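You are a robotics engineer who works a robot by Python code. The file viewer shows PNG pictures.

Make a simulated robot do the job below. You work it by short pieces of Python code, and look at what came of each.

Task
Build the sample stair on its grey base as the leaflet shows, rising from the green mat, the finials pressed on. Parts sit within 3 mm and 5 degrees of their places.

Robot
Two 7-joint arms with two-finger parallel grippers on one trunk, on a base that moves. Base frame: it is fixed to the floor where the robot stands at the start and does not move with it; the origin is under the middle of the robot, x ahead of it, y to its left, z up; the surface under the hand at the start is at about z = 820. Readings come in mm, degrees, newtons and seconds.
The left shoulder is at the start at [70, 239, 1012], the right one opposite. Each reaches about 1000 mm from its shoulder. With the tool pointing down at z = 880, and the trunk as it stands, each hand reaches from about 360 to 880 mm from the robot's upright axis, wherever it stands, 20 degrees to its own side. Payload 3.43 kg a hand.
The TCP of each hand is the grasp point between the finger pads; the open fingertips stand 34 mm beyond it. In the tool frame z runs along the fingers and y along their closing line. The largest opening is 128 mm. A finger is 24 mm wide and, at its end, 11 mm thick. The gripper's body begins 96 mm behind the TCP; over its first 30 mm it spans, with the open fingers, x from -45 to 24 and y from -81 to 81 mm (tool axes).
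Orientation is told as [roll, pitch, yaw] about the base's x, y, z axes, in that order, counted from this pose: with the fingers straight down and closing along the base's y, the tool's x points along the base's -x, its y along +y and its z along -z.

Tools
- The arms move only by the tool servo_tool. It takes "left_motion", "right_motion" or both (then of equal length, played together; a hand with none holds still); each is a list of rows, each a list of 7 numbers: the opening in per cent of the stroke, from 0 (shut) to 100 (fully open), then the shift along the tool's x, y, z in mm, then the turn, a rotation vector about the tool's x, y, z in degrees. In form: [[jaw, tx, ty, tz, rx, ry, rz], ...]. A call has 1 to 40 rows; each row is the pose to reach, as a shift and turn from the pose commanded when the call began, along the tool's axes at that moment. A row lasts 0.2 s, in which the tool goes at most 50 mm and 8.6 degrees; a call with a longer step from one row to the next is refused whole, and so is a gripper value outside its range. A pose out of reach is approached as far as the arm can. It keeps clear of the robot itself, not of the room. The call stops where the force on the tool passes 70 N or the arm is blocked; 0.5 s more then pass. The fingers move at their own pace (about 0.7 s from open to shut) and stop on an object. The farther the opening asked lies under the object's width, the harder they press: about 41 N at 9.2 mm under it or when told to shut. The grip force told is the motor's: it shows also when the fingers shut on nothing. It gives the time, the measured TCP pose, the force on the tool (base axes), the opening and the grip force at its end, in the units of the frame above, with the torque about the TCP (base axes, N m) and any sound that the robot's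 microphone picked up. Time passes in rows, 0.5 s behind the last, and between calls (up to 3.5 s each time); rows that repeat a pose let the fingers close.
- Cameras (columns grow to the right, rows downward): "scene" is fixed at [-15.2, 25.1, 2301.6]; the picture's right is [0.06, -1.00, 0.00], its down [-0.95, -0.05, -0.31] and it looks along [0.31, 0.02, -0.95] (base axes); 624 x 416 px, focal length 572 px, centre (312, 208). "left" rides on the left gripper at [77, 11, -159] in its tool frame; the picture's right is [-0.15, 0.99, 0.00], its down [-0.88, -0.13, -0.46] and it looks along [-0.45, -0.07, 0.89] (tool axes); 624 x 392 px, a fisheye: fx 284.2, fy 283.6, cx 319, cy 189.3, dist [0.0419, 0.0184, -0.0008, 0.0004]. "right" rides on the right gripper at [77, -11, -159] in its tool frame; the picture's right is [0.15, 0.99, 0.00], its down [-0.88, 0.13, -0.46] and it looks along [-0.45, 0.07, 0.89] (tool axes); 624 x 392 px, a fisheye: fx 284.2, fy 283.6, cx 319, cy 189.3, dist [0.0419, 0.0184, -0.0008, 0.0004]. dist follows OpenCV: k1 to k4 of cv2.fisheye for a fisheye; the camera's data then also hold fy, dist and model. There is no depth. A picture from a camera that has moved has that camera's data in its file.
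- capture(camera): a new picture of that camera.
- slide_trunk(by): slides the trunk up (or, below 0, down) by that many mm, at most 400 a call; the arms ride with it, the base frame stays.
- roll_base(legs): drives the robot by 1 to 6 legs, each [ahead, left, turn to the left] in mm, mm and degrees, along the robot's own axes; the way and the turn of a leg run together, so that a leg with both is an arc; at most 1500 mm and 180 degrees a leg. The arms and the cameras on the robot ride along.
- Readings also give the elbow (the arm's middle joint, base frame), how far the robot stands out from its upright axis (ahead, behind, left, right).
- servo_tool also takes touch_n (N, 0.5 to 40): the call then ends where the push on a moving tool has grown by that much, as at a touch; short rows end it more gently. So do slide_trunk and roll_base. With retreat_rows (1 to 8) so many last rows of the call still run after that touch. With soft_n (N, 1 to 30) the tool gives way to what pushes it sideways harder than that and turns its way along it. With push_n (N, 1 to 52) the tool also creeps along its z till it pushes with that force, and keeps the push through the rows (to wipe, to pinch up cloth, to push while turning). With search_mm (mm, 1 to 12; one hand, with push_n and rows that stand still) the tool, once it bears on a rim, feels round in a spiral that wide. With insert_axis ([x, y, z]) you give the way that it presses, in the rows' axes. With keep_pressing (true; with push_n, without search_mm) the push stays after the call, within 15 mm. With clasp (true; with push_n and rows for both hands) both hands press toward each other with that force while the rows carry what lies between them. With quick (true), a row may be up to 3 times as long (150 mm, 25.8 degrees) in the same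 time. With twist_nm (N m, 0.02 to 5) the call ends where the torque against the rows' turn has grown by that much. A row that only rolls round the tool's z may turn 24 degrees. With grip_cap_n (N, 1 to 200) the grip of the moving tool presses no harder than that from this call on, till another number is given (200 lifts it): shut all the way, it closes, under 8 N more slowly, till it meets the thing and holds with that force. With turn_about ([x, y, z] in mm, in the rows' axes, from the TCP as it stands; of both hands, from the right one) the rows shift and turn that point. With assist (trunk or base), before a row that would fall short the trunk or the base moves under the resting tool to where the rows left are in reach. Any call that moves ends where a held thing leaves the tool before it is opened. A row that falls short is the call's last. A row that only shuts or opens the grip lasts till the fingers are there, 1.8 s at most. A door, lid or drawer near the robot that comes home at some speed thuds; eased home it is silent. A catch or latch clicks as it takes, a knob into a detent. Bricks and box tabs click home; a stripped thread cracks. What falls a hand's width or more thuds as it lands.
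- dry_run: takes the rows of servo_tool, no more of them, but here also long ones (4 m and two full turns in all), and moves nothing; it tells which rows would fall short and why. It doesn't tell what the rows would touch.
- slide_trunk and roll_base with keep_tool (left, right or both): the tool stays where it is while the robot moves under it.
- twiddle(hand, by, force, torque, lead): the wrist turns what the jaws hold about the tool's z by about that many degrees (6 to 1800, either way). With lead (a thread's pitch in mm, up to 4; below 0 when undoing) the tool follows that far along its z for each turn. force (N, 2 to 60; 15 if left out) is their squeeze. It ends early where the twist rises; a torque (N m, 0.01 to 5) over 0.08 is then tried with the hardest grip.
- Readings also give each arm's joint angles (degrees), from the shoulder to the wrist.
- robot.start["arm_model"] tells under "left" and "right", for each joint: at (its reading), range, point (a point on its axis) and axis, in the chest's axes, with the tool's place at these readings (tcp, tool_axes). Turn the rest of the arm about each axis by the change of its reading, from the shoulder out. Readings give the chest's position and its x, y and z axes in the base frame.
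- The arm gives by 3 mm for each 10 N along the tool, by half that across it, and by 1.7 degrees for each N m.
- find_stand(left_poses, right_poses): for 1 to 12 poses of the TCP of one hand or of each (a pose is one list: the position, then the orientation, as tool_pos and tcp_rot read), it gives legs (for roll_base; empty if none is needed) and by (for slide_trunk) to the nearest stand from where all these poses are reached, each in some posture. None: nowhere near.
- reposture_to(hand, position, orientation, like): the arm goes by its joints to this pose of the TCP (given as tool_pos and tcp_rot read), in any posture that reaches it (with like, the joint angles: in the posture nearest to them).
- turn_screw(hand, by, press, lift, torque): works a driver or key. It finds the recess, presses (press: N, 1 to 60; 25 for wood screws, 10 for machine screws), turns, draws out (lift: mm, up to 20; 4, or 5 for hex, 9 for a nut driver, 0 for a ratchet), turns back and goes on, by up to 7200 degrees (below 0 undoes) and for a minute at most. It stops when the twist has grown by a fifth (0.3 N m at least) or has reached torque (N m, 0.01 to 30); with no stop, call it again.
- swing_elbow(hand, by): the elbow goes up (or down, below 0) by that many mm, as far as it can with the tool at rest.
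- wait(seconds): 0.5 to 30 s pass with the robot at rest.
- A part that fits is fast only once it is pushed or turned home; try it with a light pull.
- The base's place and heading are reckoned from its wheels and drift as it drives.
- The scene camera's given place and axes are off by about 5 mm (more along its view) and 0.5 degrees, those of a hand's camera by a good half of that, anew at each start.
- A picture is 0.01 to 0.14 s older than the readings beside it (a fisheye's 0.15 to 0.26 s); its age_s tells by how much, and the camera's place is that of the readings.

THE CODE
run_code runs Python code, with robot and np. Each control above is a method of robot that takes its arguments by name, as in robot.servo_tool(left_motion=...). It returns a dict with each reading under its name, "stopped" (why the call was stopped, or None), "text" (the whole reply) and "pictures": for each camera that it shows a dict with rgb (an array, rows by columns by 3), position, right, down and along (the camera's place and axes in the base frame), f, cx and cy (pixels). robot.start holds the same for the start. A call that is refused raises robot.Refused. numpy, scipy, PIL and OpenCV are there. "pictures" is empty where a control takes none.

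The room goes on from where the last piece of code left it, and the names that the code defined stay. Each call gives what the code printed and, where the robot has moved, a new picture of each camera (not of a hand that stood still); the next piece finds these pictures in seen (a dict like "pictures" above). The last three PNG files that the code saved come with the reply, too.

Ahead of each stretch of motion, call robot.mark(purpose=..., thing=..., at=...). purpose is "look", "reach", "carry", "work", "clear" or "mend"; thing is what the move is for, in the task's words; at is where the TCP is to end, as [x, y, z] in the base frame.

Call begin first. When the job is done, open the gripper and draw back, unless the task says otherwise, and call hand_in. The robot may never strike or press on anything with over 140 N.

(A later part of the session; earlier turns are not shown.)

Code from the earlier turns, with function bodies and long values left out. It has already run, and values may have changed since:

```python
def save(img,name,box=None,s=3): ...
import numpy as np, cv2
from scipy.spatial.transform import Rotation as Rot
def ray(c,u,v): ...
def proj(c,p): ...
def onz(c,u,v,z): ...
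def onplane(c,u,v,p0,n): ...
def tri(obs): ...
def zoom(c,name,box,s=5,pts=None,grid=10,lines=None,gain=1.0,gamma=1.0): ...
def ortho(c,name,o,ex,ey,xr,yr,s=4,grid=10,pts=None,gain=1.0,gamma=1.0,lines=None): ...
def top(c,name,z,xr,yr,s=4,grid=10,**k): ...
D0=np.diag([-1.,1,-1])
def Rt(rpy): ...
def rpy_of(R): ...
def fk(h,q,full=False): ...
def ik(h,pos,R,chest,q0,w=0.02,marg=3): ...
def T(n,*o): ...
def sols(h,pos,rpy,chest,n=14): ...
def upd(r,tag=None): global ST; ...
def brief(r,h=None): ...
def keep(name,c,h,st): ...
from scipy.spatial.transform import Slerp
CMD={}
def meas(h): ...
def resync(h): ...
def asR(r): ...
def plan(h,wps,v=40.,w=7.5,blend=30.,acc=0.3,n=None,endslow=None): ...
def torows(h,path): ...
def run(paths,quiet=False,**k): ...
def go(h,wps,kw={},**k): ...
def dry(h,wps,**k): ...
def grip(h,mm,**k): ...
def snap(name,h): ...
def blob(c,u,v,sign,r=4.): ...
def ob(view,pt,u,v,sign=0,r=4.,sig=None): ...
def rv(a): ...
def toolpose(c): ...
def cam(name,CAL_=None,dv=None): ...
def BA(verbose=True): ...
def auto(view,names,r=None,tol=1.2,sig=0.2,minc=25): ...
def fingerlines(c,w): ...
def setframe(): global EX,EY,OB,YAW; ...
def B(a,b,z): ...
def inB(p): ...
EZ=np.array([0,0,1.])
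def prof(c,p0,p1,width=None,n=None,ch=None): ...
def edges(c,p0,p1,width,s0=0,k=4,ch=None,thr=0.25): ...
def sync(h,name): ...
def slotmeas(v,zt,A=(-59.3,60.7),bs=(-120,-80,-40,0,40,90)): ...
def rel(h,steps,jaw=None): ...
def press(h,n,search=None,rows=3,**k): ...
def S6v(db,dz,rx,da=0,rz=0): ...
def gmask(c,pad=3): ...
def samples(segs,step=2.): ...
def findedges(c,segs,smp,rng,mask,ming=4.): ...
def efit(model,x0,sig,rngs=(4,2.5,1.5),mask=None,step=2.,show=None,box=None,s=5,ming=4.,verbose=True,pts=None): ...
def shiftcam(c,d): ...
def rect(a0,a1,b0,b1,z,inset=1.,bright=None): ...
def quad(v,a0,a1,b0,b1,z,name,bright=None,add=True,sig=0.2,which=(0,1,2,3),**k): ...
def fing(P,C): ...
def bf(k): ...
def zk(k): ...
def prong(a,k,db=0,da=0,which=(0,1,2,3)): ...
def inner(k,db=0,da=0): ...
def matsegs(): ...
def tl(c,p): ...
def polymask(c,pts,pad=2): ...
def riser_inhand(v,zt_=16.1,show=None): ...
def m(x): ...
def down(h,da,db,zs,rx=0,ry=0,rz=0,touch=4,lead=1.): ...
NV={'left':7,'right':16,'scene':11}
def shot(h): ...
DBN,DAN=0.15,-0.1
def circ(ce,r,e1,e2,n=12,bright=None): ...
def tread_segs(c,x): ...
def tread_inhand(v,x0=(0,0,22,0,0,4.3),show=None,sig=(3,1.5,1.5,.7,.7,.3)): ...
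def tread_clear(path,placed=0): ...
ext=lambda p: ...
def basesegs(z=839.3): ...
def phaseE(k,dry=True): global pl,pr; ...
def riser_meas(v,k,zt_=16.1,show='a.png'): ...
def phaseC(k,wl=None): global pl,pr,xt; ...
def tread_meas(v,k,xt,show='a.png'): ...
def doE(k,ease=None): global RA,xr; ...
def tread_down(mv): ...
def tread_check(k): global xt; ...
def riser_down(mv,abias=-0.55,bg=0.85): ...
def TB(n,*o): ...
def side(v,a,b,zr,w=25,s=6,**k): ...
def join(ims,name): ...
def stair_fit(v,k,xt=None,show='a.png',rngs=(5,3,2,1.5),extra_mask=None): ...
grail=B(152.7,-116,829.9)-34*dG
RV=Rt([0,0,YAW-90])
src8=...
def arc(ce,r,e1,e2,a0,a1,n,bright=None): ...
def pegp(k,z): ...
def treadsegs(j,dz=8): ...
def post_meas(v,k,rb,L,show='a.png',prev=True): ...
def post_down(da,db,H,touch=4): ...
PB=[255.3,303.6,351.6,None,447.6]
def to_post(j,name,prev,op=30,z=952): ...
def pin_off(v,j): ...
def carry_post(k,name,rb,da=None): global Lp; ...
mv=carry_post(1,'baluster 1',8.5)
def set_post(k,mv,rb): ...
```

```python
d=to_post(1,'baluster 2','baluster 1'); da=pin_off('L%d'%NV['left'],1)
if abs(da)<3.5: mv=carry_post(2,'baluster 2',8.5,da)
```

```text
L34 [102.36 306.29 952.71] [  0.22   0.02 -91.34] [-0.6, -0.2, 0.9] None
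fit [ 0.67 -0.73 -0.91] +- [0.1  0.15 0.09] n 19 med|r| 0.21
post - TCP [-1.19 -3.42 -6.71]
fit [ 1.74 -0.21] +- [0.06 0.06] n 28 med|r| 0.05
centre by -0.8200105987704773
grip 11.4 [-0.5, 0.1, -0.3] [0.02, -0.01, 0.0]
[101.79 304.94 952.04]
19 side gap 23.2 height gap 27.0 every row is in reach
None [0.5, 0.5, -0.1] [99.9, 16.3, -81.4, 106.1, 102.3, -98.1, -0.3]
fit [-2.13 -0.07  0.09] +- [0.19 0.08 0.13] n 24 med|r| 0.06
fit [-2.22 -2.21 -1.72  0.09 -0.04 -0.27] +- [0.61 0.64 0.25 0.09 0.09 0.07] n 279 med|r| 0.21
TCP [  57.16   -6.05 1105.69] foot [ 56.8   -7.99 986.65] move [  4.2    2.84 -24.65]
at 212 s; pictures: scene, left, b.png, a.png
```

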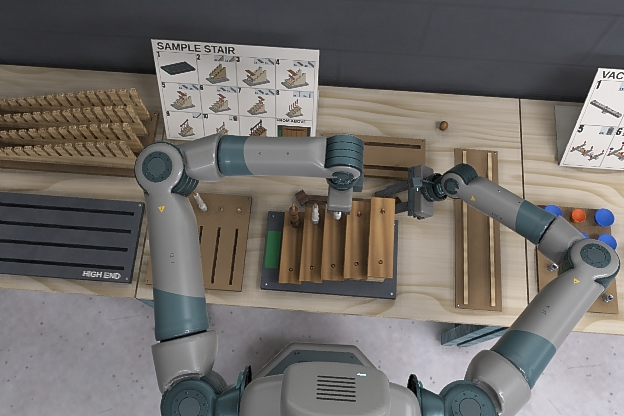

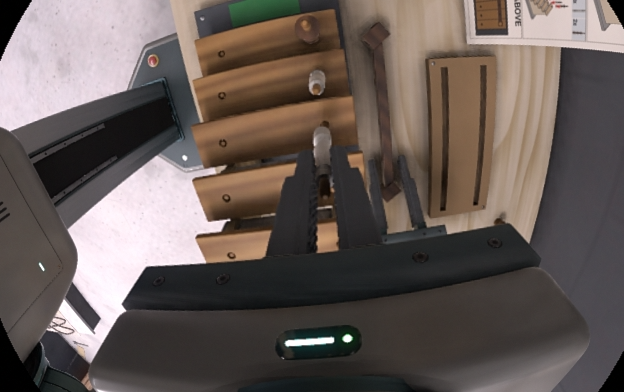

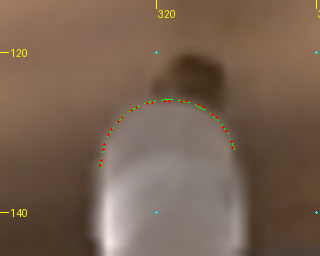

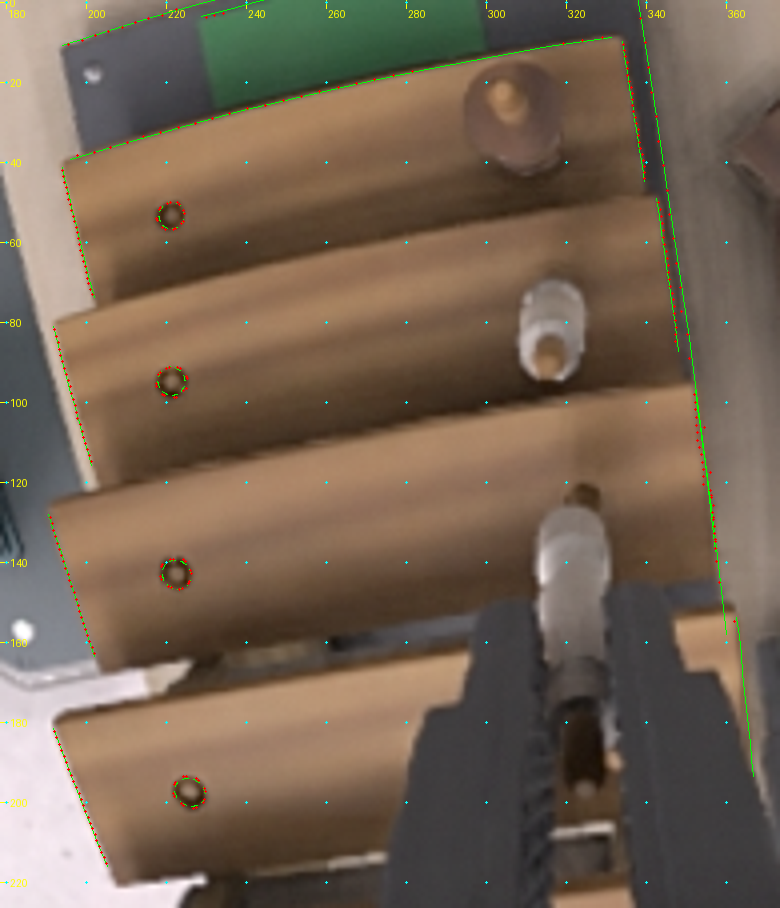

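```python
def set_post(k,mv,rb):
    r=post_down(mv[0]-0.5,mv[1]-1.2,-mv[2],touch=5)
    c,m2=post_meas(shot('left'),k,rb,Lp,show=None)
    ok=abs(m2[2])<1.8 and np.hypot(*m2[:2])<2; print('seated',ok); return ok
ok=set_post(2,mv,8.5)
```

```text
left t 215.7 [  61.45   -3.85 1081.5 ] [-0.2, 0.0, -91.8] F [0.0, 0.2, 0.8] M [0.02, -0.04, 0.01] w 11.4 stopped in row 14 (left hand): the force on the tool changed []
sank 26.200000000000045 of 24.647152318198778
fit [-2.1  -0.11 -0.1 ] +- [0.25 0.14 0.18] n 24 med|r| 0.13
fit [-1.78 -1.61 -0.65  0.13 -0.17 -0.31] +- [0.72 0.62 0.26 0.09 0.11 0.08] n 275 med|r| 0.22
TCP [  60.03   -4.67 1080.18] foot [ 59.88  -6.46 961.13] move [1.12 1.31 0.87]
seated True
at 216 s; pictures: scene, left
```

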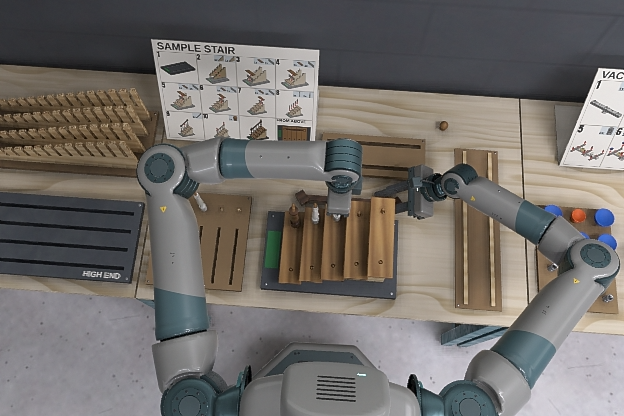

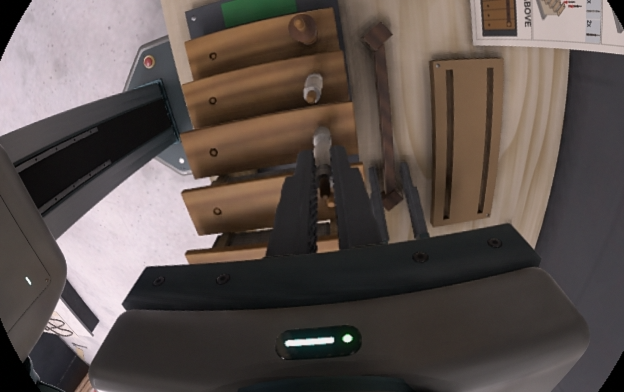

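```python
d=to_post(2,'baluster 3','baluster 2'); da=pin_off('L%d'%NV['left'],2); mv=None
if abs(da)<3.5: mv=carry_post(3,'baluster 3',8.5,da)
```

```text
L38 [ 99.81 353.84 951.43] [  0.23   0.04 -91.36] [0.7, -0.3, -0.2] None
fit [-0.86 -0.65 -1.28] +- [0.06 0.15 0.06] n 19 med|r| 0.18
post - TCP [-0.17 -2.89 -5.43]
fit [ 0.49 -0.07] +- [0.06 0.05] n 28 med|r| 0.07
centre by 0.4812462608946533
grip 11.3 [0.1, 0.4, -0.9] [0.01, 0.0, -0.02]
[100.21 353.69 951.7 ]
22 side gap 24.1 height gap 27.0 every row is in reach
None [0.4, 0.1, 0.2] [103.8, 8.8, -80.5, 98.0, 105.2, -99.4, 0.4]
fit [-2.4   0.34  0.25] +- [0.2  0.08 0.14] n 24 med|r| 0.08
fit [-4.03 -2.86 -0.98  0.32 -0.27  0.11] +- [1.   1.05 0.35 0.15 0.15 0.12] n 237 med|r| 0.20
TCP [  58.05  -59.45 1144.65] foot [  58.78  -60.93 1025.93] move [  2.22   3.78 -25.93]
at 227 s; pictures: scene, left, b.png, a.png
```

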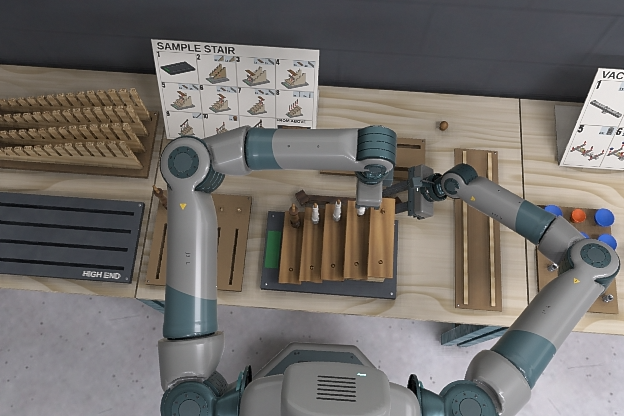

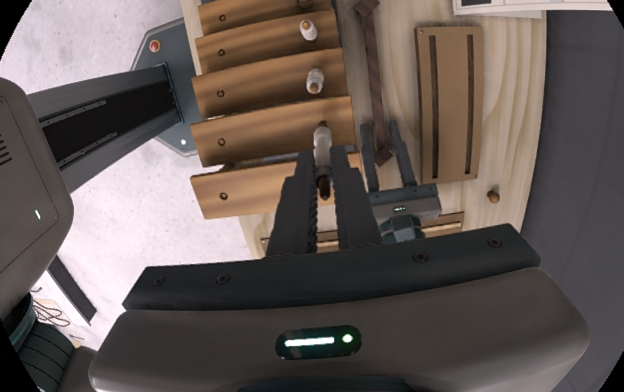

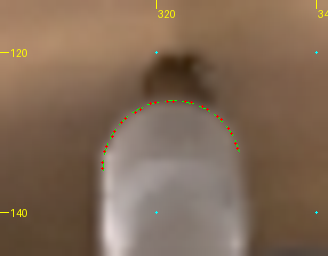

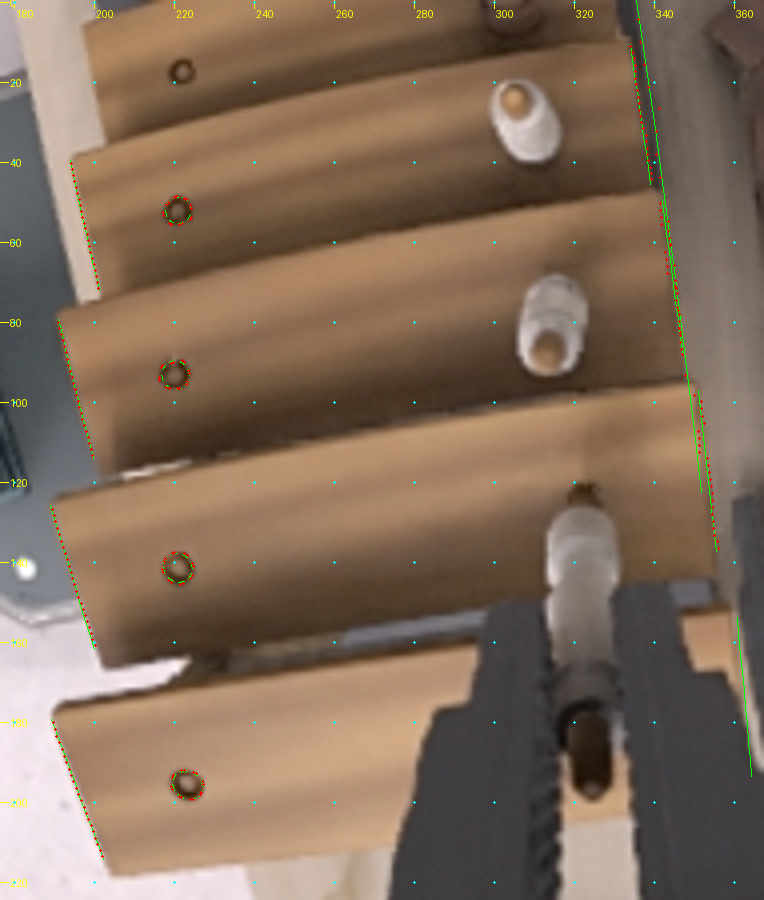

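```python
mv[0]=1.7; ok=set_post(3,mv,8.5)
```

```text
left t 229.9 [  61.55  -55.26 1117.7 ] [-0.1, 0.1, -91.3] F [1.0, 0.4, 0.8] M [-0.03, 0.02, -0.02] w 11.3 stopped in row 14 (left hand): the force on the tool changed []
sank 28.399999999999864 of 25.93334947801509
fit [-2.5   0.13  0.15] +- [0.25 0.12 0.16] n 24 med|r| 0.14
fit [-3.63 -1.37 -0.55  0.17 -0.34  0.11] +- [0.82 0.87 0.31 0.13 0.13 0.11] n 236 med|r| 0.20
TCP [  58.83  -55.73 1117.54] foot [ 59.36 -57.62 998.83] move [1.64 0.47 1.17]
seated True
at 230 s; pictures: scene, left
```

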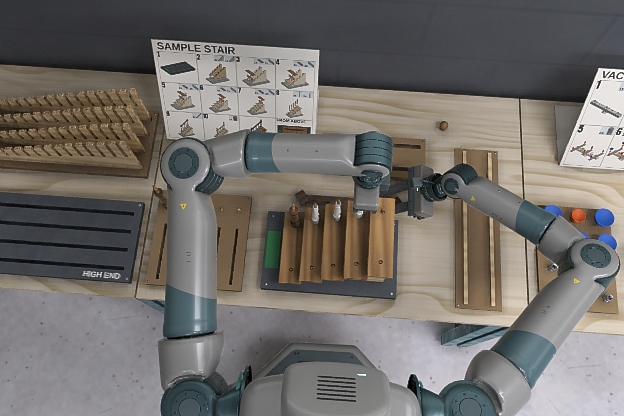

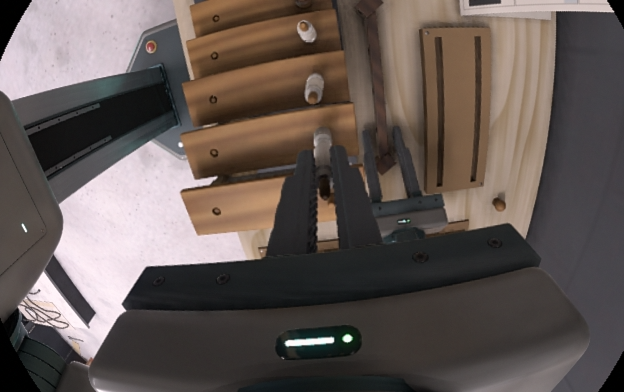

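```python
PB[4]=446.8
d=to_post(4,'upper newel post','baluster 3',op=40,z=950); da=pin_off('L%d'%NV['left'],4); mv=None
print(d[0]-0.7,da)
if abs(d[0]-0.7-da)<1.2 and abs(da)<4: mv=carry_post(4,'upper newel post',11,(da+d[0]-0.7)/2)
```

```text
L42 [101.5  448.08 949.54] [ -0.08  -0.08 -91.38] [-0.2, 0.5, -1.2] None
fit [ 1.05 -0.14  0.34] +- [0.07 0.09 0.05] n 25 med|r| 0.09
post - TCP [ 0.05 -1.42 -3.54]
fit [ 1.22 -0.22] +- [0.06 0.06] n 28 med|r| 0.05
centre by -0.4829743723254125
-0.6549840010131021 -0.4829743723254125
grip 21.3 [-0.9, 0.1, 1.0] [0.01, -0.05, -0.02]
[101.64 448.48 949.67]
27 side gap 21.5 height gap 27.0 every row is in reach
None [0.2, 0.0, 0.4] [108.4, 1.8, -81.1, 89.6, 108.1, -99.1, -0.6]
fit [ 0.05 -0.07  0.13] +- [0.23 0.11 0.15] n 22 med|r| 0.09
fit [-2.7  -3.9  -3.56  0.25  0.05 -0.34] +- [0.82 1.42 0.39 0.2  0.13 0.15] n 190 med|r| 0.19
TCP [  56.09 -113.03 1176.74] foot [  56.37 -112.3  1060.07] move [  4.63   3.15 -22.07]
at 243 s; pictures: scene, left, b.png, a.png
```

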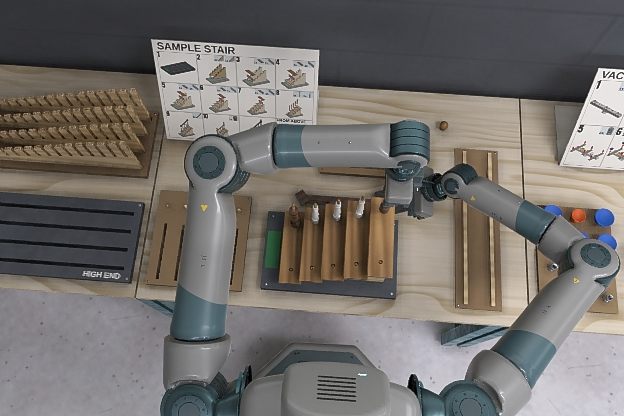

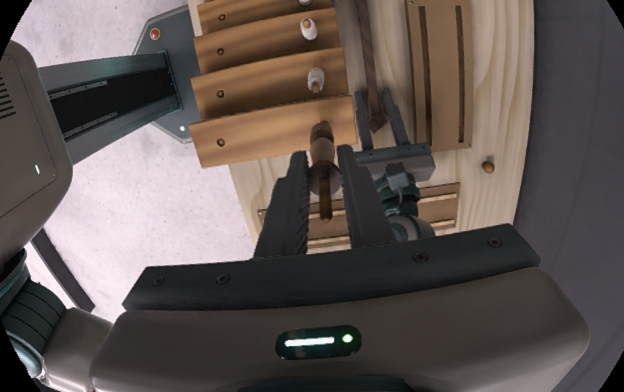

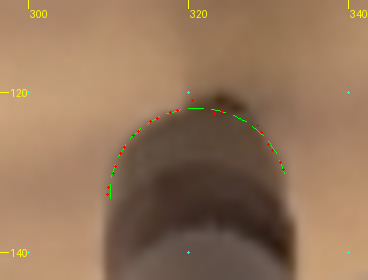

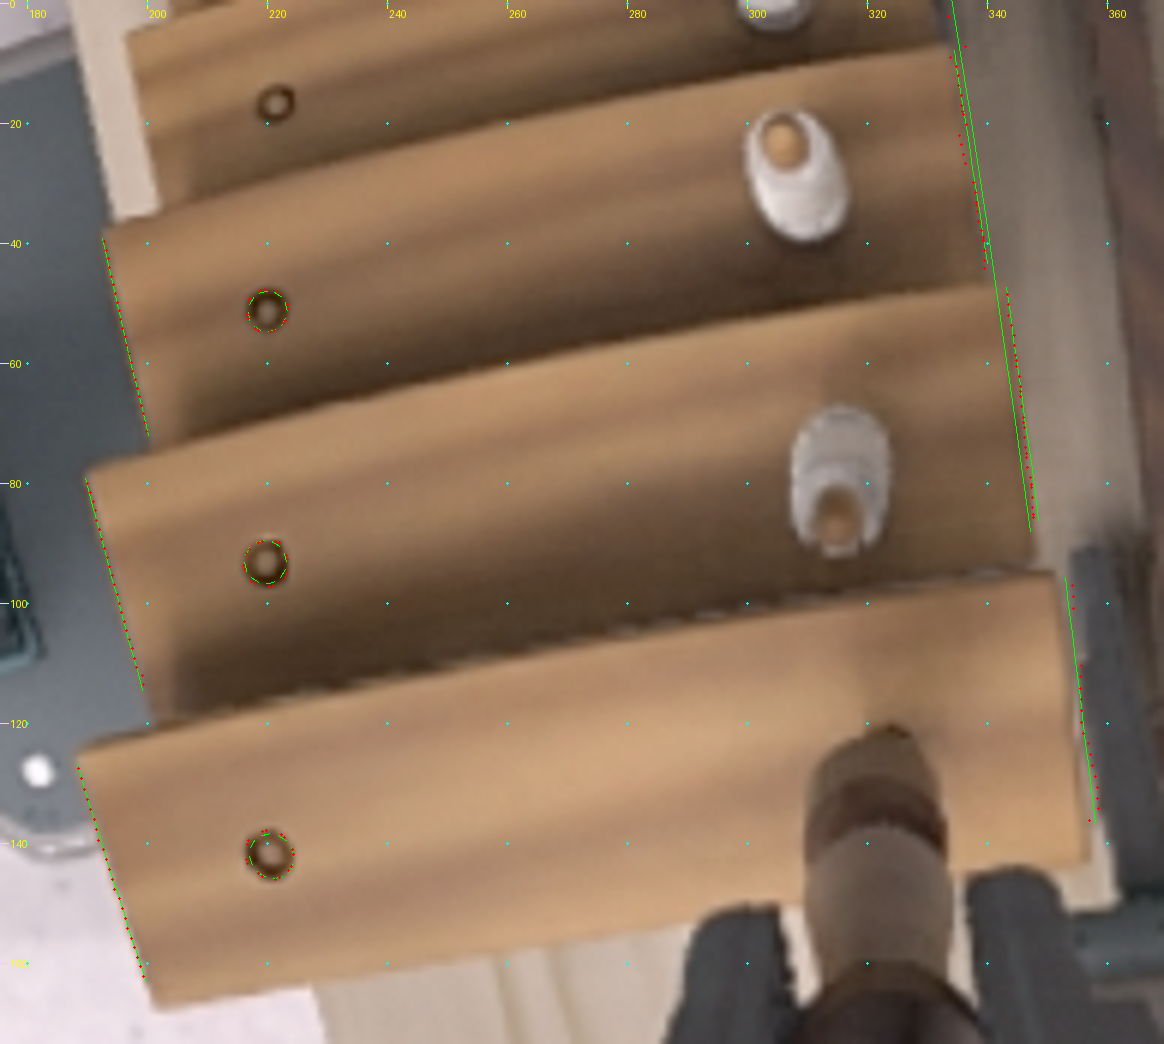

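```python
def treadsegs(j,dz=8):
    b0=bf(j)-23+DBN; z=zk(j)+dz
    return [(B(95,b0+26,z),B(95,b0-20,z),EX if j==4 else None),(B(-93,b0+26,z),B(-93,b0-20,z))]
exec(src8[src8.index('def post_meas'):].replace("S+=[(B(106,170,839.3),B(106,-100,839.3),EX)]","pass"))
c,mv=post_meas('L%d'%NV['left'],4,11,Lp)
zoom(c,'b.png',(300,105,345,145),16,pts=[pegp(4,8)+EY*4.4,pegp(4,8)+EX*4.4,pegp(4,8)-EX*4.4],grid=5)
```

```text
fit [ 0.05 -0.07  0.13] +- [0.23 0.11 0.15] n 22 med|r| 0.09
fit [-2.48 -0.86 -2.38 -0.08  0.02  0.07] +- [0.7  0.77 0.35 0.12 0.11 0.1 ] n 174 med|r| 0.15
TCP [  56.96 -110.99 1178.37] foot [  57.29 -110.93 1061.7 ] move [  3.71   1.78 -23.7 ]
at 243 s; pictures: a.png, b.png
```

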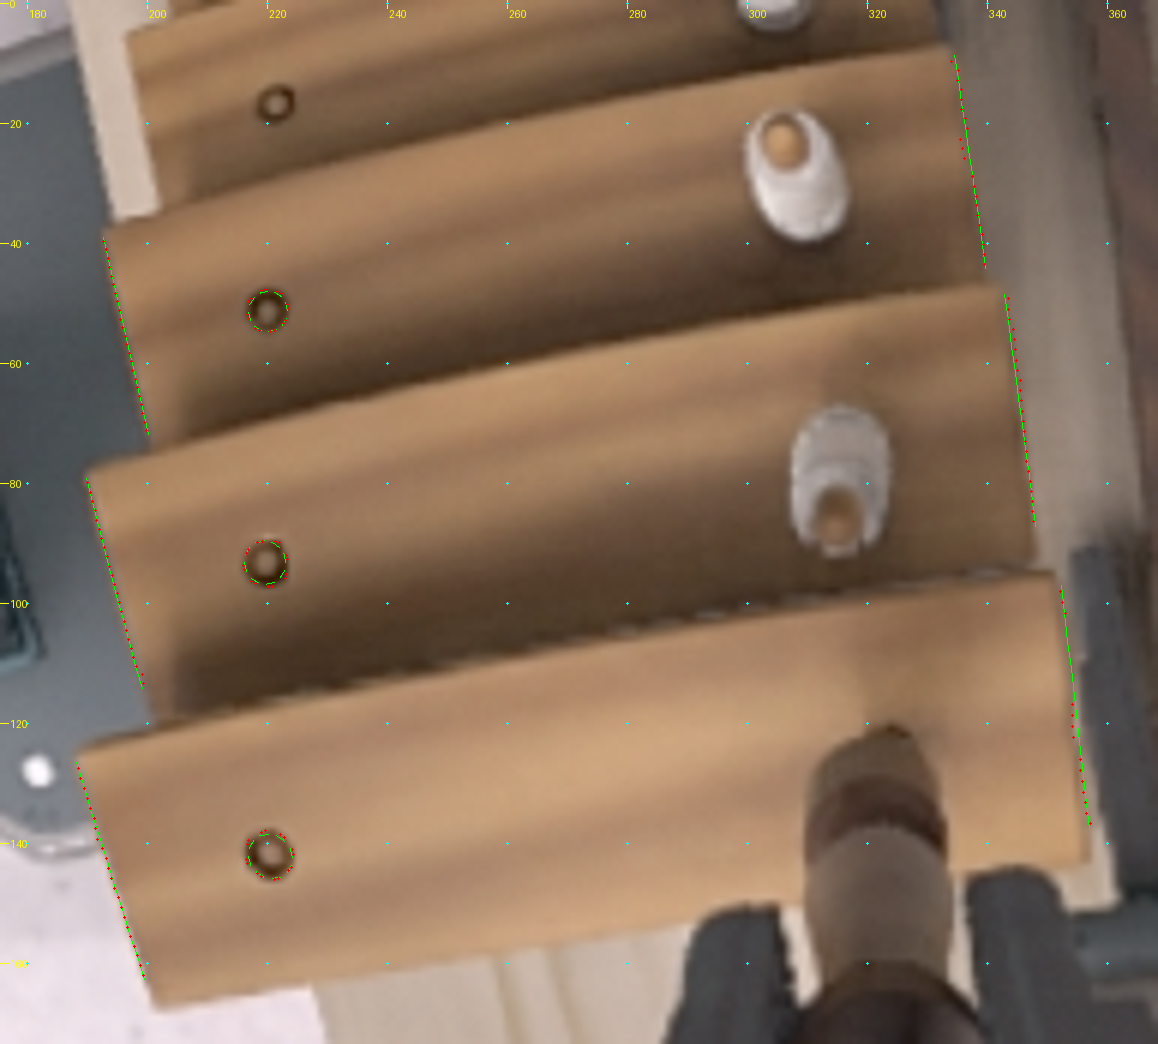

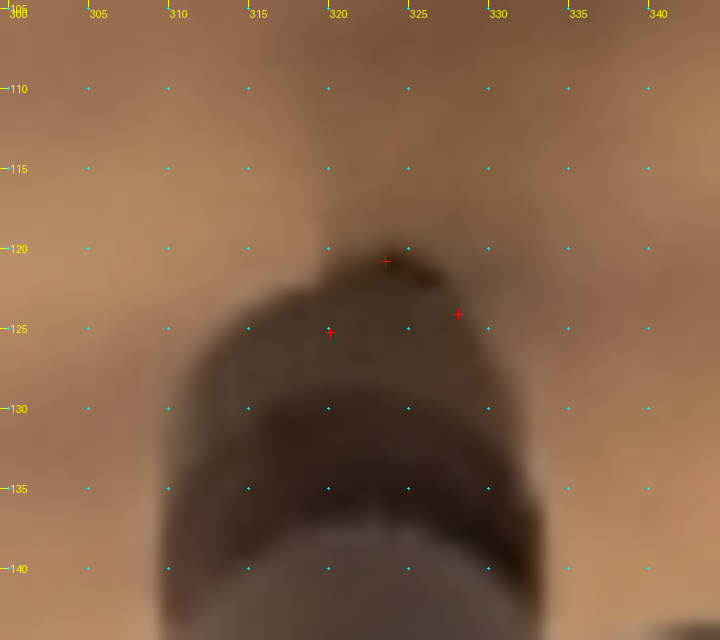

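```python
ok=set_post(4,np.array([3.5,2.4,-24.5]),11)
```

```text
left t 246.1 [  60.42 -109.81 1154.9 ] [0.2, 0.1, -91.5] F [-0.2, -0.5, -0.3] M [-0.01, -0.06, -0.01] w 21.3 stopped in row 14 (left hand): the force on the tool changed []
sank 25.799999999999955 of 24.5
fit [-0.93 -0.15  0.51] +- [0.2  0.09 0.15] n 24 med|r| 0.08
fit [-1.73  0.41 -2.07  0.04  0.04  0.06] +- [0.65 0.64 0.34 0.11 0.11 0.09] n 182 med|r| 0.21
TCP [  59.57 -108.59 1152.44] foot [  59.79 -109.23 1035.77] move [1.21 0.08 2.23]
seated False
at 246 s; pictures: scene, left
```

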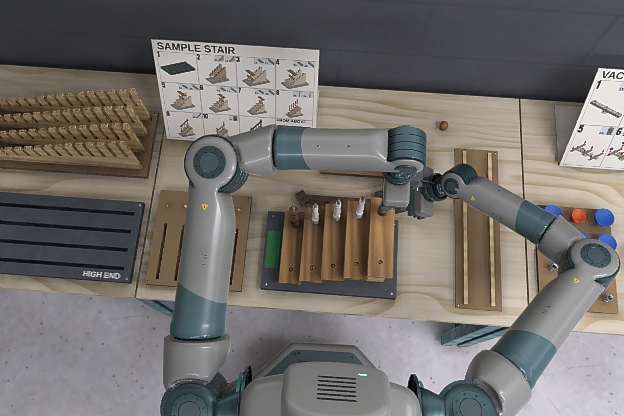

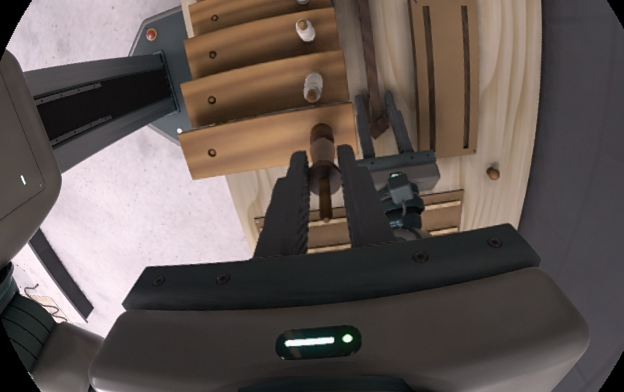

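```python
robot.mark(purpose='reach',thing='handrail',at=list(grail))
pr=rel('right',[S6v(0,1.5,0,0.6)]*1); pr+=[(0,)+pr[-1][1:]]*4
r=run({'left':rel('left',[[0,0,0]]*5,jaw=40),'right':pr})
vr=shot('right'); vl=shot('left'); cr=cam(vr); print(inB(cr['TP']),rpy_of(cr['TR']))
src9=r'''
SL=np.arctan2(38,52); CS,SN=np.cos(SL),np.sin(SL)
# rail frame: x = level, up the stair; y = n; z = up.  x cross y = z
def railR(th): return rv([0,0,th])
def rail_edges(full=True):
    E=[]; u=np.array([CS,0,SN]); w=np.array([-SN,0,CS]); n=np.array([0,1.,0])
    for sw in (-1,1):
        for sn in (-1,1): E.append((-105*u+sw*7.5*w+sn*9*n,105*u+sw*7.5*w+sn*9*n,sw*w,sn*n))
    I=np.eye(3); H=np.array([12,12,16.])
    for s in (-1,1):
        ce=np.array([104*s,0,76*s])
        for ax in range(3):
            o=[i for i in range(3) if i!=ax]
            for s1 in (-1,1):
                for s2 in (-1,1):
                    m=ce+I[o[0]]*s1*H[o[0]]+I[o[1]]*s2*H[o[1]]
                    E.append((m-I[ax]*(H[ax]-1.5),m+I[ax]*(H[ax]-1.5),I[o[0]]*s1,I[o[1]]*s2))
    return E
def rail_vis(c,C,R,sil=False):
    """indices of edges that face the camera"""
    o=R.T@(c['position']-C); out=[]
    for i,(p,q,n1,n2) in enumerate(rail_edges()):
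        d=o-(p+q)/2; f1,f2=d@n1>0,d@n2>0
        if (f1!=f2) or (not sil and f1 and f2): out.append(i)
    return out
def rail_segs(C,R,idx):
    E=rail_edges(); return [(C+R@E[i][0],C+R@E[i][1]) for i in idx]
def rail_pts():
    P=[]
    for p,q,_,_ in rail_edges(): P+=list(np.linspace(p,q,max(2,int(np.linalg.norm(q-p)/8))))
    return np.array(P)
def rail_fit(v,C,R,sig=(3,3,3,1,1,1),show='a.png',mask=None,rngs=(6,3,1.5),sil=True):
    c=cam(v) if isinstance(v,str) else v; idx=rail_vis(c,C,R,sil)
    def m(x): return c,rail_segs(C+R@x[:3],R@rv(x[3:]),idx)
    x,sd=efit(m,np.zeros(6),sig,show=show,mask=mask,rngs=rngs,ming=3); return C+R@x[:3],R@rv(x[3:])
'''
open('util9.py','w').write(src9); exec(src9)
Rp=np.array([EX*SN-EY*CS,EZ,-EX*CS-EY*SN]).T; print(np.linalg.det(Rp))
Cp=B(152.7,-40.5,831)
C1,R1_=rail_fit(vr,Cp,Rp,sig=(2,1.5,2,.7,.7,.7)); print(inB(C1))
```

```text
left t 247.3 pos [399.8, -112.0, 1154.9] rot [0.2, 0.2, -91.5] F [0.2, -0.2, 0.0] M [-0.01, 0.0, 0.01] w 40.6 g 0.1 
   q [106.7, 2.3, -83.0, 91.4, 106.6, -97.0, -0.2] elb [371.9, 223.4, 1343.3] stopped None
right t 247.3 pos [493.1, -142.0, 855.5] rot [-0.1, 40.1, -90.9] F [0.1, 0.0, 0.1] M [-0.04, -0.01, 0.02] w 15.9 g 40.8 
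   q [75.9, 46.9, -96.5, 97.5, -70.0, 45.3, -53.3] elb [265.7, -528.5, 1134.2] stopped None
   TEXT ["left joints allow a turn about the tool's z of: [170.0, -210.0]", "right joints allow a turn about the tool's z of: [270.0, -120.0]"]
[ 153.2  -137.13  855.3 ] [ -0.07  40.13 -90.92]
0.9999999999999998
fit [-0.49  4.42 -0.51 -0.49  0.27  0.15] +- [0.25 2.46 0.26 0.91 0.14 0.57] n 47 med|r| 0.20
[152.82 -39.81 835.42]
at 247 s; pictures: scene, right, left, a.png
```

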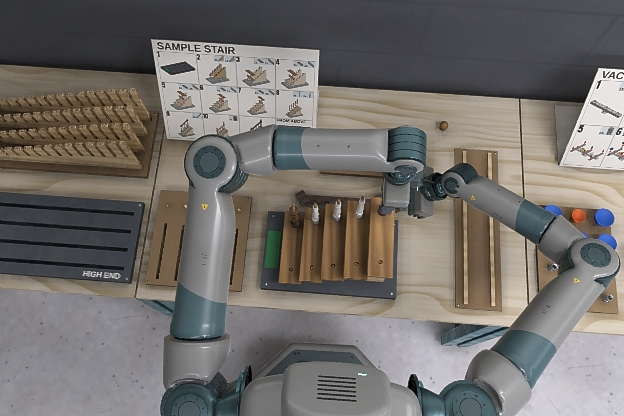

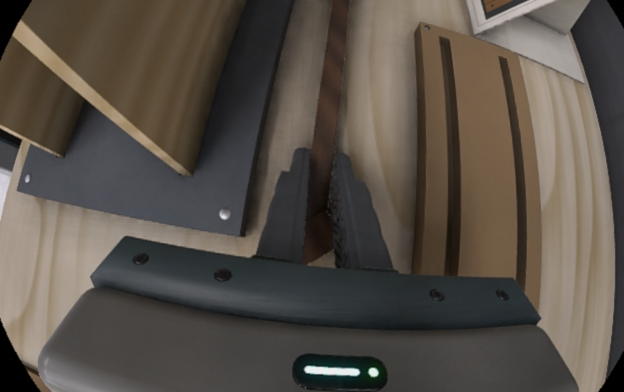

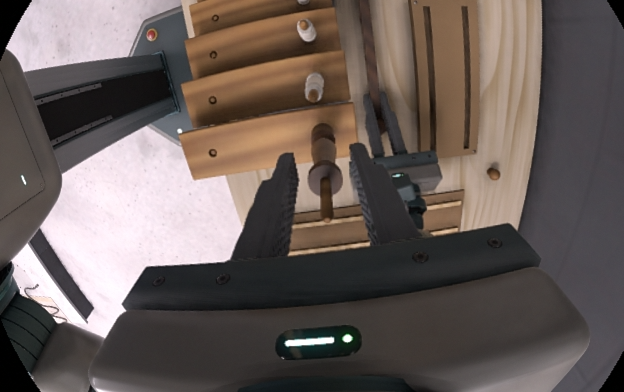

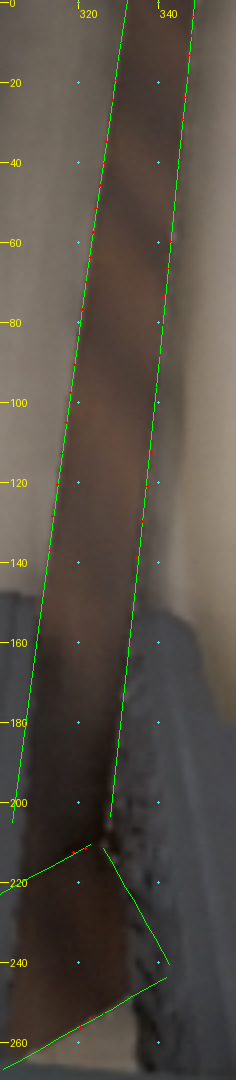

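```python
exec(src9.replace('sw*7.5','sw*8'))
sync('right',vr); gp,gR=CMD['right']
Rp2=rv([0,0,rpy_of(gR)[2]+90-YAW])@Rp; Cp2=Cp.copy(); Cp2+=gR[:,1]*((gp-Cp2)@gR[:,1])
Rrel=Rp2.T@gR; prel=Rp2.T@(gp-Cp2); print(prel,Rrel)
def right_for(C,R): return C+R@prel,R@Rrel
def left_for(C,R,dx=-8,dz=20): return C+R@np.array([dx,0,dz]),R@D0
th=-135; Ch=np.array([565,-50,1085.]); Rh=railR(th)
ph,Rhr=right_for(Ch,Rh); print(ph,rpy_of(Rhr),Rhr[:,2]); pL,RL=left_for(Ch,Rh); print(pL,rpy_of(RL))
mid=Slerp([0,1],Rot.from_matrix([gR,Rhr]))
print('total turn',np.degrees(Rot.from_matrix(gR.T@Rhr).magnitude()))
wr=[(gp+[0,0,35],),(gp+[20,-10,110],mid(0.12).as_matrix()),(ph+[8,-8,-60],mid(.8).as_matrix()),(ph,Rhr)]
pr=plan('right',wr,v=26,w=6,blend=14,acc=.2)
p=CMD['left'][0]
wl=[(p+[0,0,28]+EY*10,),(p+[0,0,62]+EY*36,),(p+[60,45,66],[0,0,-100]),(pL+[0,0,105],RL),(pL+[0,0,62],)]
pl=plan('left',wl,v=26,w=6,blend=10,acc=.2,n=len(pr))
print(len(pr),len(pl))
RP=rail_pts()
for j,p_,R_ in pr:
    Rr=R_@Rrel.T; Cc=p_-Rr@prel; q=np.array([inB(x) for x in Cc+RP@Rr.T]); print(inB(Cc).round(),'min a %.0f'%q[:,0].min(),'min z %.0f'%q[:,2].min(),'max x %.0f'%(Cc+RP@Rr.T)[:,0].max(),end=' | ')
N=max(len(pr),len(pl)); ext=lambda p:p+[p[-1]]*(N-len(p))
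print(); print(robot.dry_run(right_motion=torows('right',ext(pr)+[pr[-1]]*2),left_motion=torows('left',ext(pl)+[(pl[-1][0],pL+[0,0,30],RL),(pl[-1][0],pL,RL)]))['text'])
```

```text
[78.08 24.3  56.93] [[-0.62  0.59 -0.52]
 [ 0.64 -0.   -0.76]
 [-0.45 -0.81 -0.38]]
[ 526.97 -122.39 1141.93] [-64.85 -26.82 178.77] [-0.17  0.91 -0.38]
[ 570.66  -44.34 1105.  ] [   0.    0. -135.]
total turn 114.53201447730976
25 25
[152. -41. 838.] min a 131 min z 826 max x 516 | [152. -41. 851.] min a 131 min z 839 max x 516 | [155. -41. 871.] min a 134 min z 858 max x 520 | [163. -44. 895.] min a 137 min z 882 max x 534 | [172. -47. 920.] min a 140 min z 905 max x 549 | [180. -49. 941.] min a 142 min z 925 max x 563 | [186. -49. 951.] min a 141 min z 933 max x 576 | [191. -48. 959.] min a 139 min z 938 max x 587 | [196. -47. 967.] min a 137 min z 943 max x 599 | [200. -46. 975.] min a 135 min z 947 max x 609 | [205. -45. 983.] min a 135 min z 950 max x 619 | [209. -45. 990.] min a 134 min z 953 max x 628 | [213. -44. 997.] min a 134 min z 956 max x 637 | [ 217.  -44. 1004.] min a 133 min z 957 max x 646 | [ 221.  -44. 1010.] min a 132 min z 959 max x 653 | [ 224.  -44. 1017.] min a 132 min z 960 max x 660 | [ 227.  -44. 1023.] min a 133 min z 961 max x 665 | [ 230.  -44. 1029.] min a 135 min z 962 max x 669 | [ 232.  -44. 1036.] min a 136 min z 963 max x 671 | [ 231.  -44. 1047.] min a 135 min z 969 max x 670 | [ 229.  -44. 1060.] min a 135 min z 977 max x 666 | [ 227.  -44. 1070.] min a 134 min z 983 max x 663 | [ 225.  -44. 1077.] min a 135 min z 988 max x 659 | [ 224.  -44. 1082.] min a 135 min z 991 max x 657 | [ 223.  -43. 1085.] min a 135 min z 993 max x 656 | 
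every row is in reach
at 247 s; pictures: scene
```

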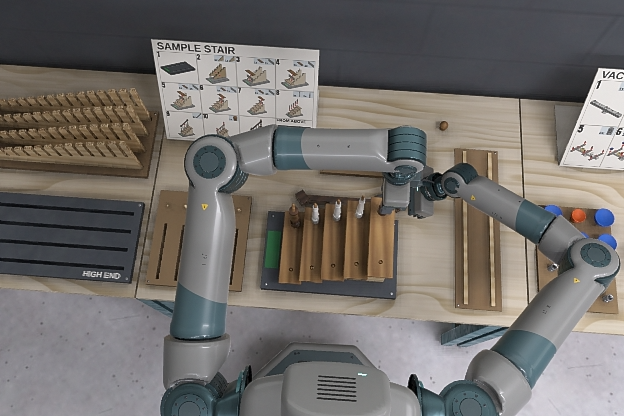

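```python
def hand_pts(w=20,side='right'):
    g=lambda xs,ys,zs:[(x,y,z) for x in xs for y in ys for z in zs]
    P=g(np.linspace(-48,30,4),np.linspace(-88,88,9),np.linspace(-96,-170,4))+g((55,100),(-35,35),(-140,-185))
    P+=g((-12,12),(-w/2-11,-w/2,w/2,w/2+11),(34,20))+g((-12,12),(-w/2-22,-w/2,w/2,w/2+22),np.linspace(10,-96,8))+g((-45,45),(-45,45),(-200,-240,-280))
    return np.array(P,float)
def stair_dist(P):
    q=(P-OB)@np.array([EX,EY,EZ]).T; q[:,2]=P[:,2]; d=[]
    for k in range(5):
        ce=np.array([1,bf(k)-23,(839+zk(k)+8)/2]); h=np.array([94,29,(zk(k)+8-839)/2]); d.append(np.linalg.norm(np.maximum(abs(q-ce)-h,0),axis=1).min())
        top=zk(k)+8+(158 if k in(0,4) else 134); d.append(np.hypot(np.maximum(np.hypot(q[:,0]-61,q[:,1]-bf(k)+23)-11,0),np.maximum(q[:,2]-top,0)).min())
    return min(d)
print([round(stair_dist(p_+hand_pts(16)@R_.T)) for j,p_,R_ in pr])
print([round(stair_dist(p_+hand_pts(40)@R_.T)) for j,p_,R_ in pl])
from scipy.spatial.distance import cdist
print([round(cdist(a[1]+hand_pts(16)@a[2].T,b[1]+hand_pts(40)@b[2].T).min()) for a,b in zip(ext(pr),ext(pl))], cdist(ph+hand_pts(36)@Rhr.T,pL+hand_pts(40)@RL.T).min())
```

```text
[27, 28, 30, 35, 40, 46, 47, 49, 51, 53, 55, 58, 62, 65, 67, 71, 77, 80, 81, 82, 87, 93, 93, 92, 91]
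[11, 10, 9, 9, 12, 17, 17, 19, 24, 34, 42, 51, 62, 73, 83, 92, 102, 112, 123, 133, 133, 131, 128, 127, 126]
[87, 85, 85, 93, 102, 115, 120, 117, 107, 99, 91, 85, 81, 79, 78, 77, 77, 78, 80, 75, 58, 46, 42, 40, 39] 30.390490804603633
at 247 s; pictures: none, as the robot has not moved
```

```python
robot.mark(purpose='carry',thing='handrail',at=list(ph))
r=run({'left':pl,'right':pr})
vl=shot('left'); vr=shot('right'); vs=shot('scene'); cr=cam(vr)
Rr=cr['TR']@Rrel.T; Cr=cr['TP']-Rr@prel; print(Cr,Rot.from_matrix(Rr).as_euler('xyz',degrees=True))
cl=cam(vl); zoom(cl,'a.png',(220,0,440,270),4,lines=rail_segs(Cr,Rr,rail_vis(cl,Cr,Rr)),gamma=.8)
```

```text
left t 252.7 pos [571.0, -42.3, 1165.7] rot [0.2, 0.2, -135.1] F [0.4, -0.4, -0.2] M [0.02, 0.01, -0.03] w 40.6 g 0.1 
   q [105.9, 3.1, -87.5, 61.8, 102.3, -100.1, -74.9] elb [371.9, 231.5, 1340.8] stopped None
right t 252.7 pos [525.7, -123.0, 1142.1] rot [-64.7, -26.8, 178.7] F [-0.1, 0.1, -0.3] M [-0.05, 0.09, 0.04] w 15.9 g 40.9 
   q [96.4, 45.6, -97.8, 85.5, -19.3, 62.5, 37.8] elb [280.5, -521.8, 1253.7] stopped None
   TEXT ["left joints allow a turn about the tool's z of: [90.0, -270.0]", "right joints allow a turn about the tool's z of: [160.0, -240.0]"]
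[ 563.86  -50.6  1084.94] [   0.17   -0.02 -135.01]
at 253 s; pictures: scene, right, left, a.png
```

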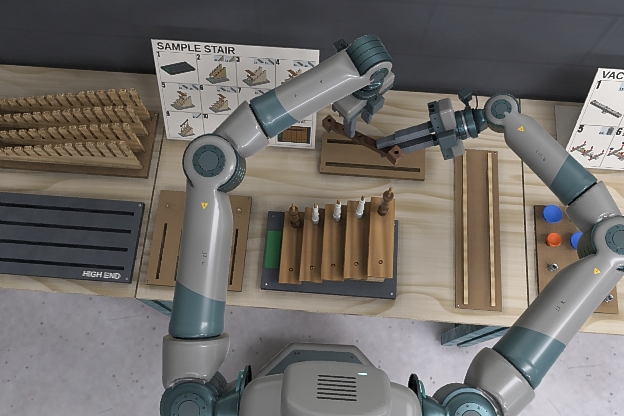

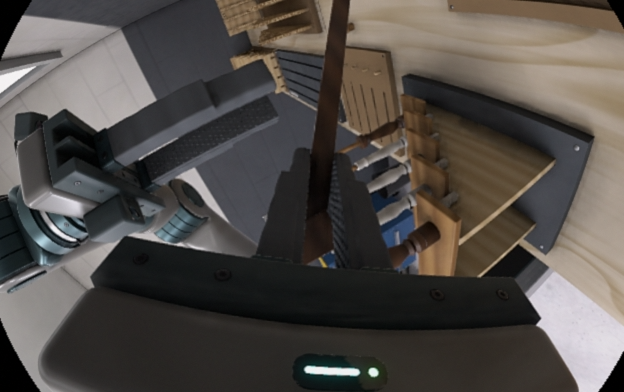

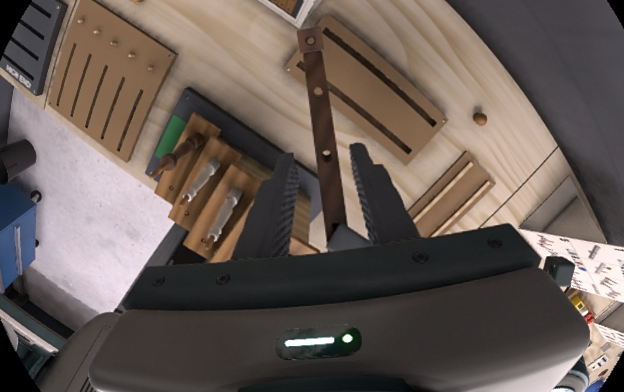

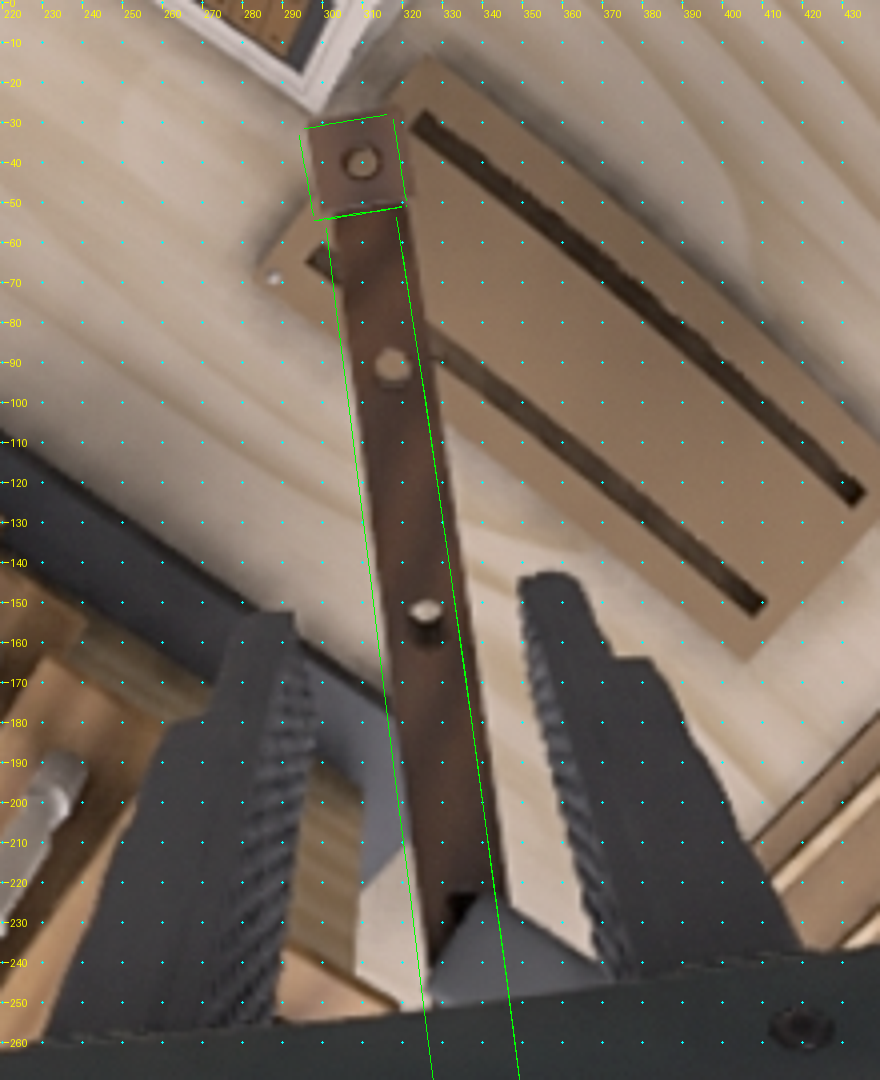

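```python
def rail_holes(C,R,ks):
    S=[]
    for k in ks:
        if abs(k)==2: S+=circ(C+R@np.array([52*k,0,38*k+16]),4.3,R[:,0],R[:,1],8)
        else: S+=circ(C+R@np.array([52*k,0,38*k+8/CS]),4.3,R@np.array([1,0,SN/CS]),R[:,1],8)
    return S
def rail_fit2(c,C,R,ks=(-2,-1,0),sig=(3,3,3,.4,.7,.7),show='a.png',mask=None,rngs=(5,2.5,1.5)):
    idx=rail_vis(c,C,R,True)
    def m(x):
        C2,R2=C+R@x[:3],R@rv(x[3:]); return c,rail_segs(C2,R2,idx)+rail_holes(C2,R2,ks)
    x,sd=efit(m,np.zeros(6),sig,show=show,mask=mask,rngs=rngs,ming=3); return C+R@x[:3],R@rv(x[3:])
mk=gmask(cl); mk[218:]=True
C2,R2=rail_fit2(cl,Cr,Rr,mask=mk)
print(C2,Rot.from_matrix(R2).as_euler('xyz',degrees=True), 'in tool',cl['TR'].T@(C2-cl['TP']))
zoom(cr,'b.png',(340,60,600,290),5,gamma=.7,grid=0)
```

```text
fit [-2.74  2.55  0.23  2.15 -0.76  1.51] +- [0.3  0.09 1.   0.46 0.27 0.3 ] n 154 med|r| 0.34
[ 567.61  -50.47 1085.18] [   2.3    -0.82 -133.52] in tool [-8.79  2.99 81.32]
at 253 s; pictures: a.png, b.png
```

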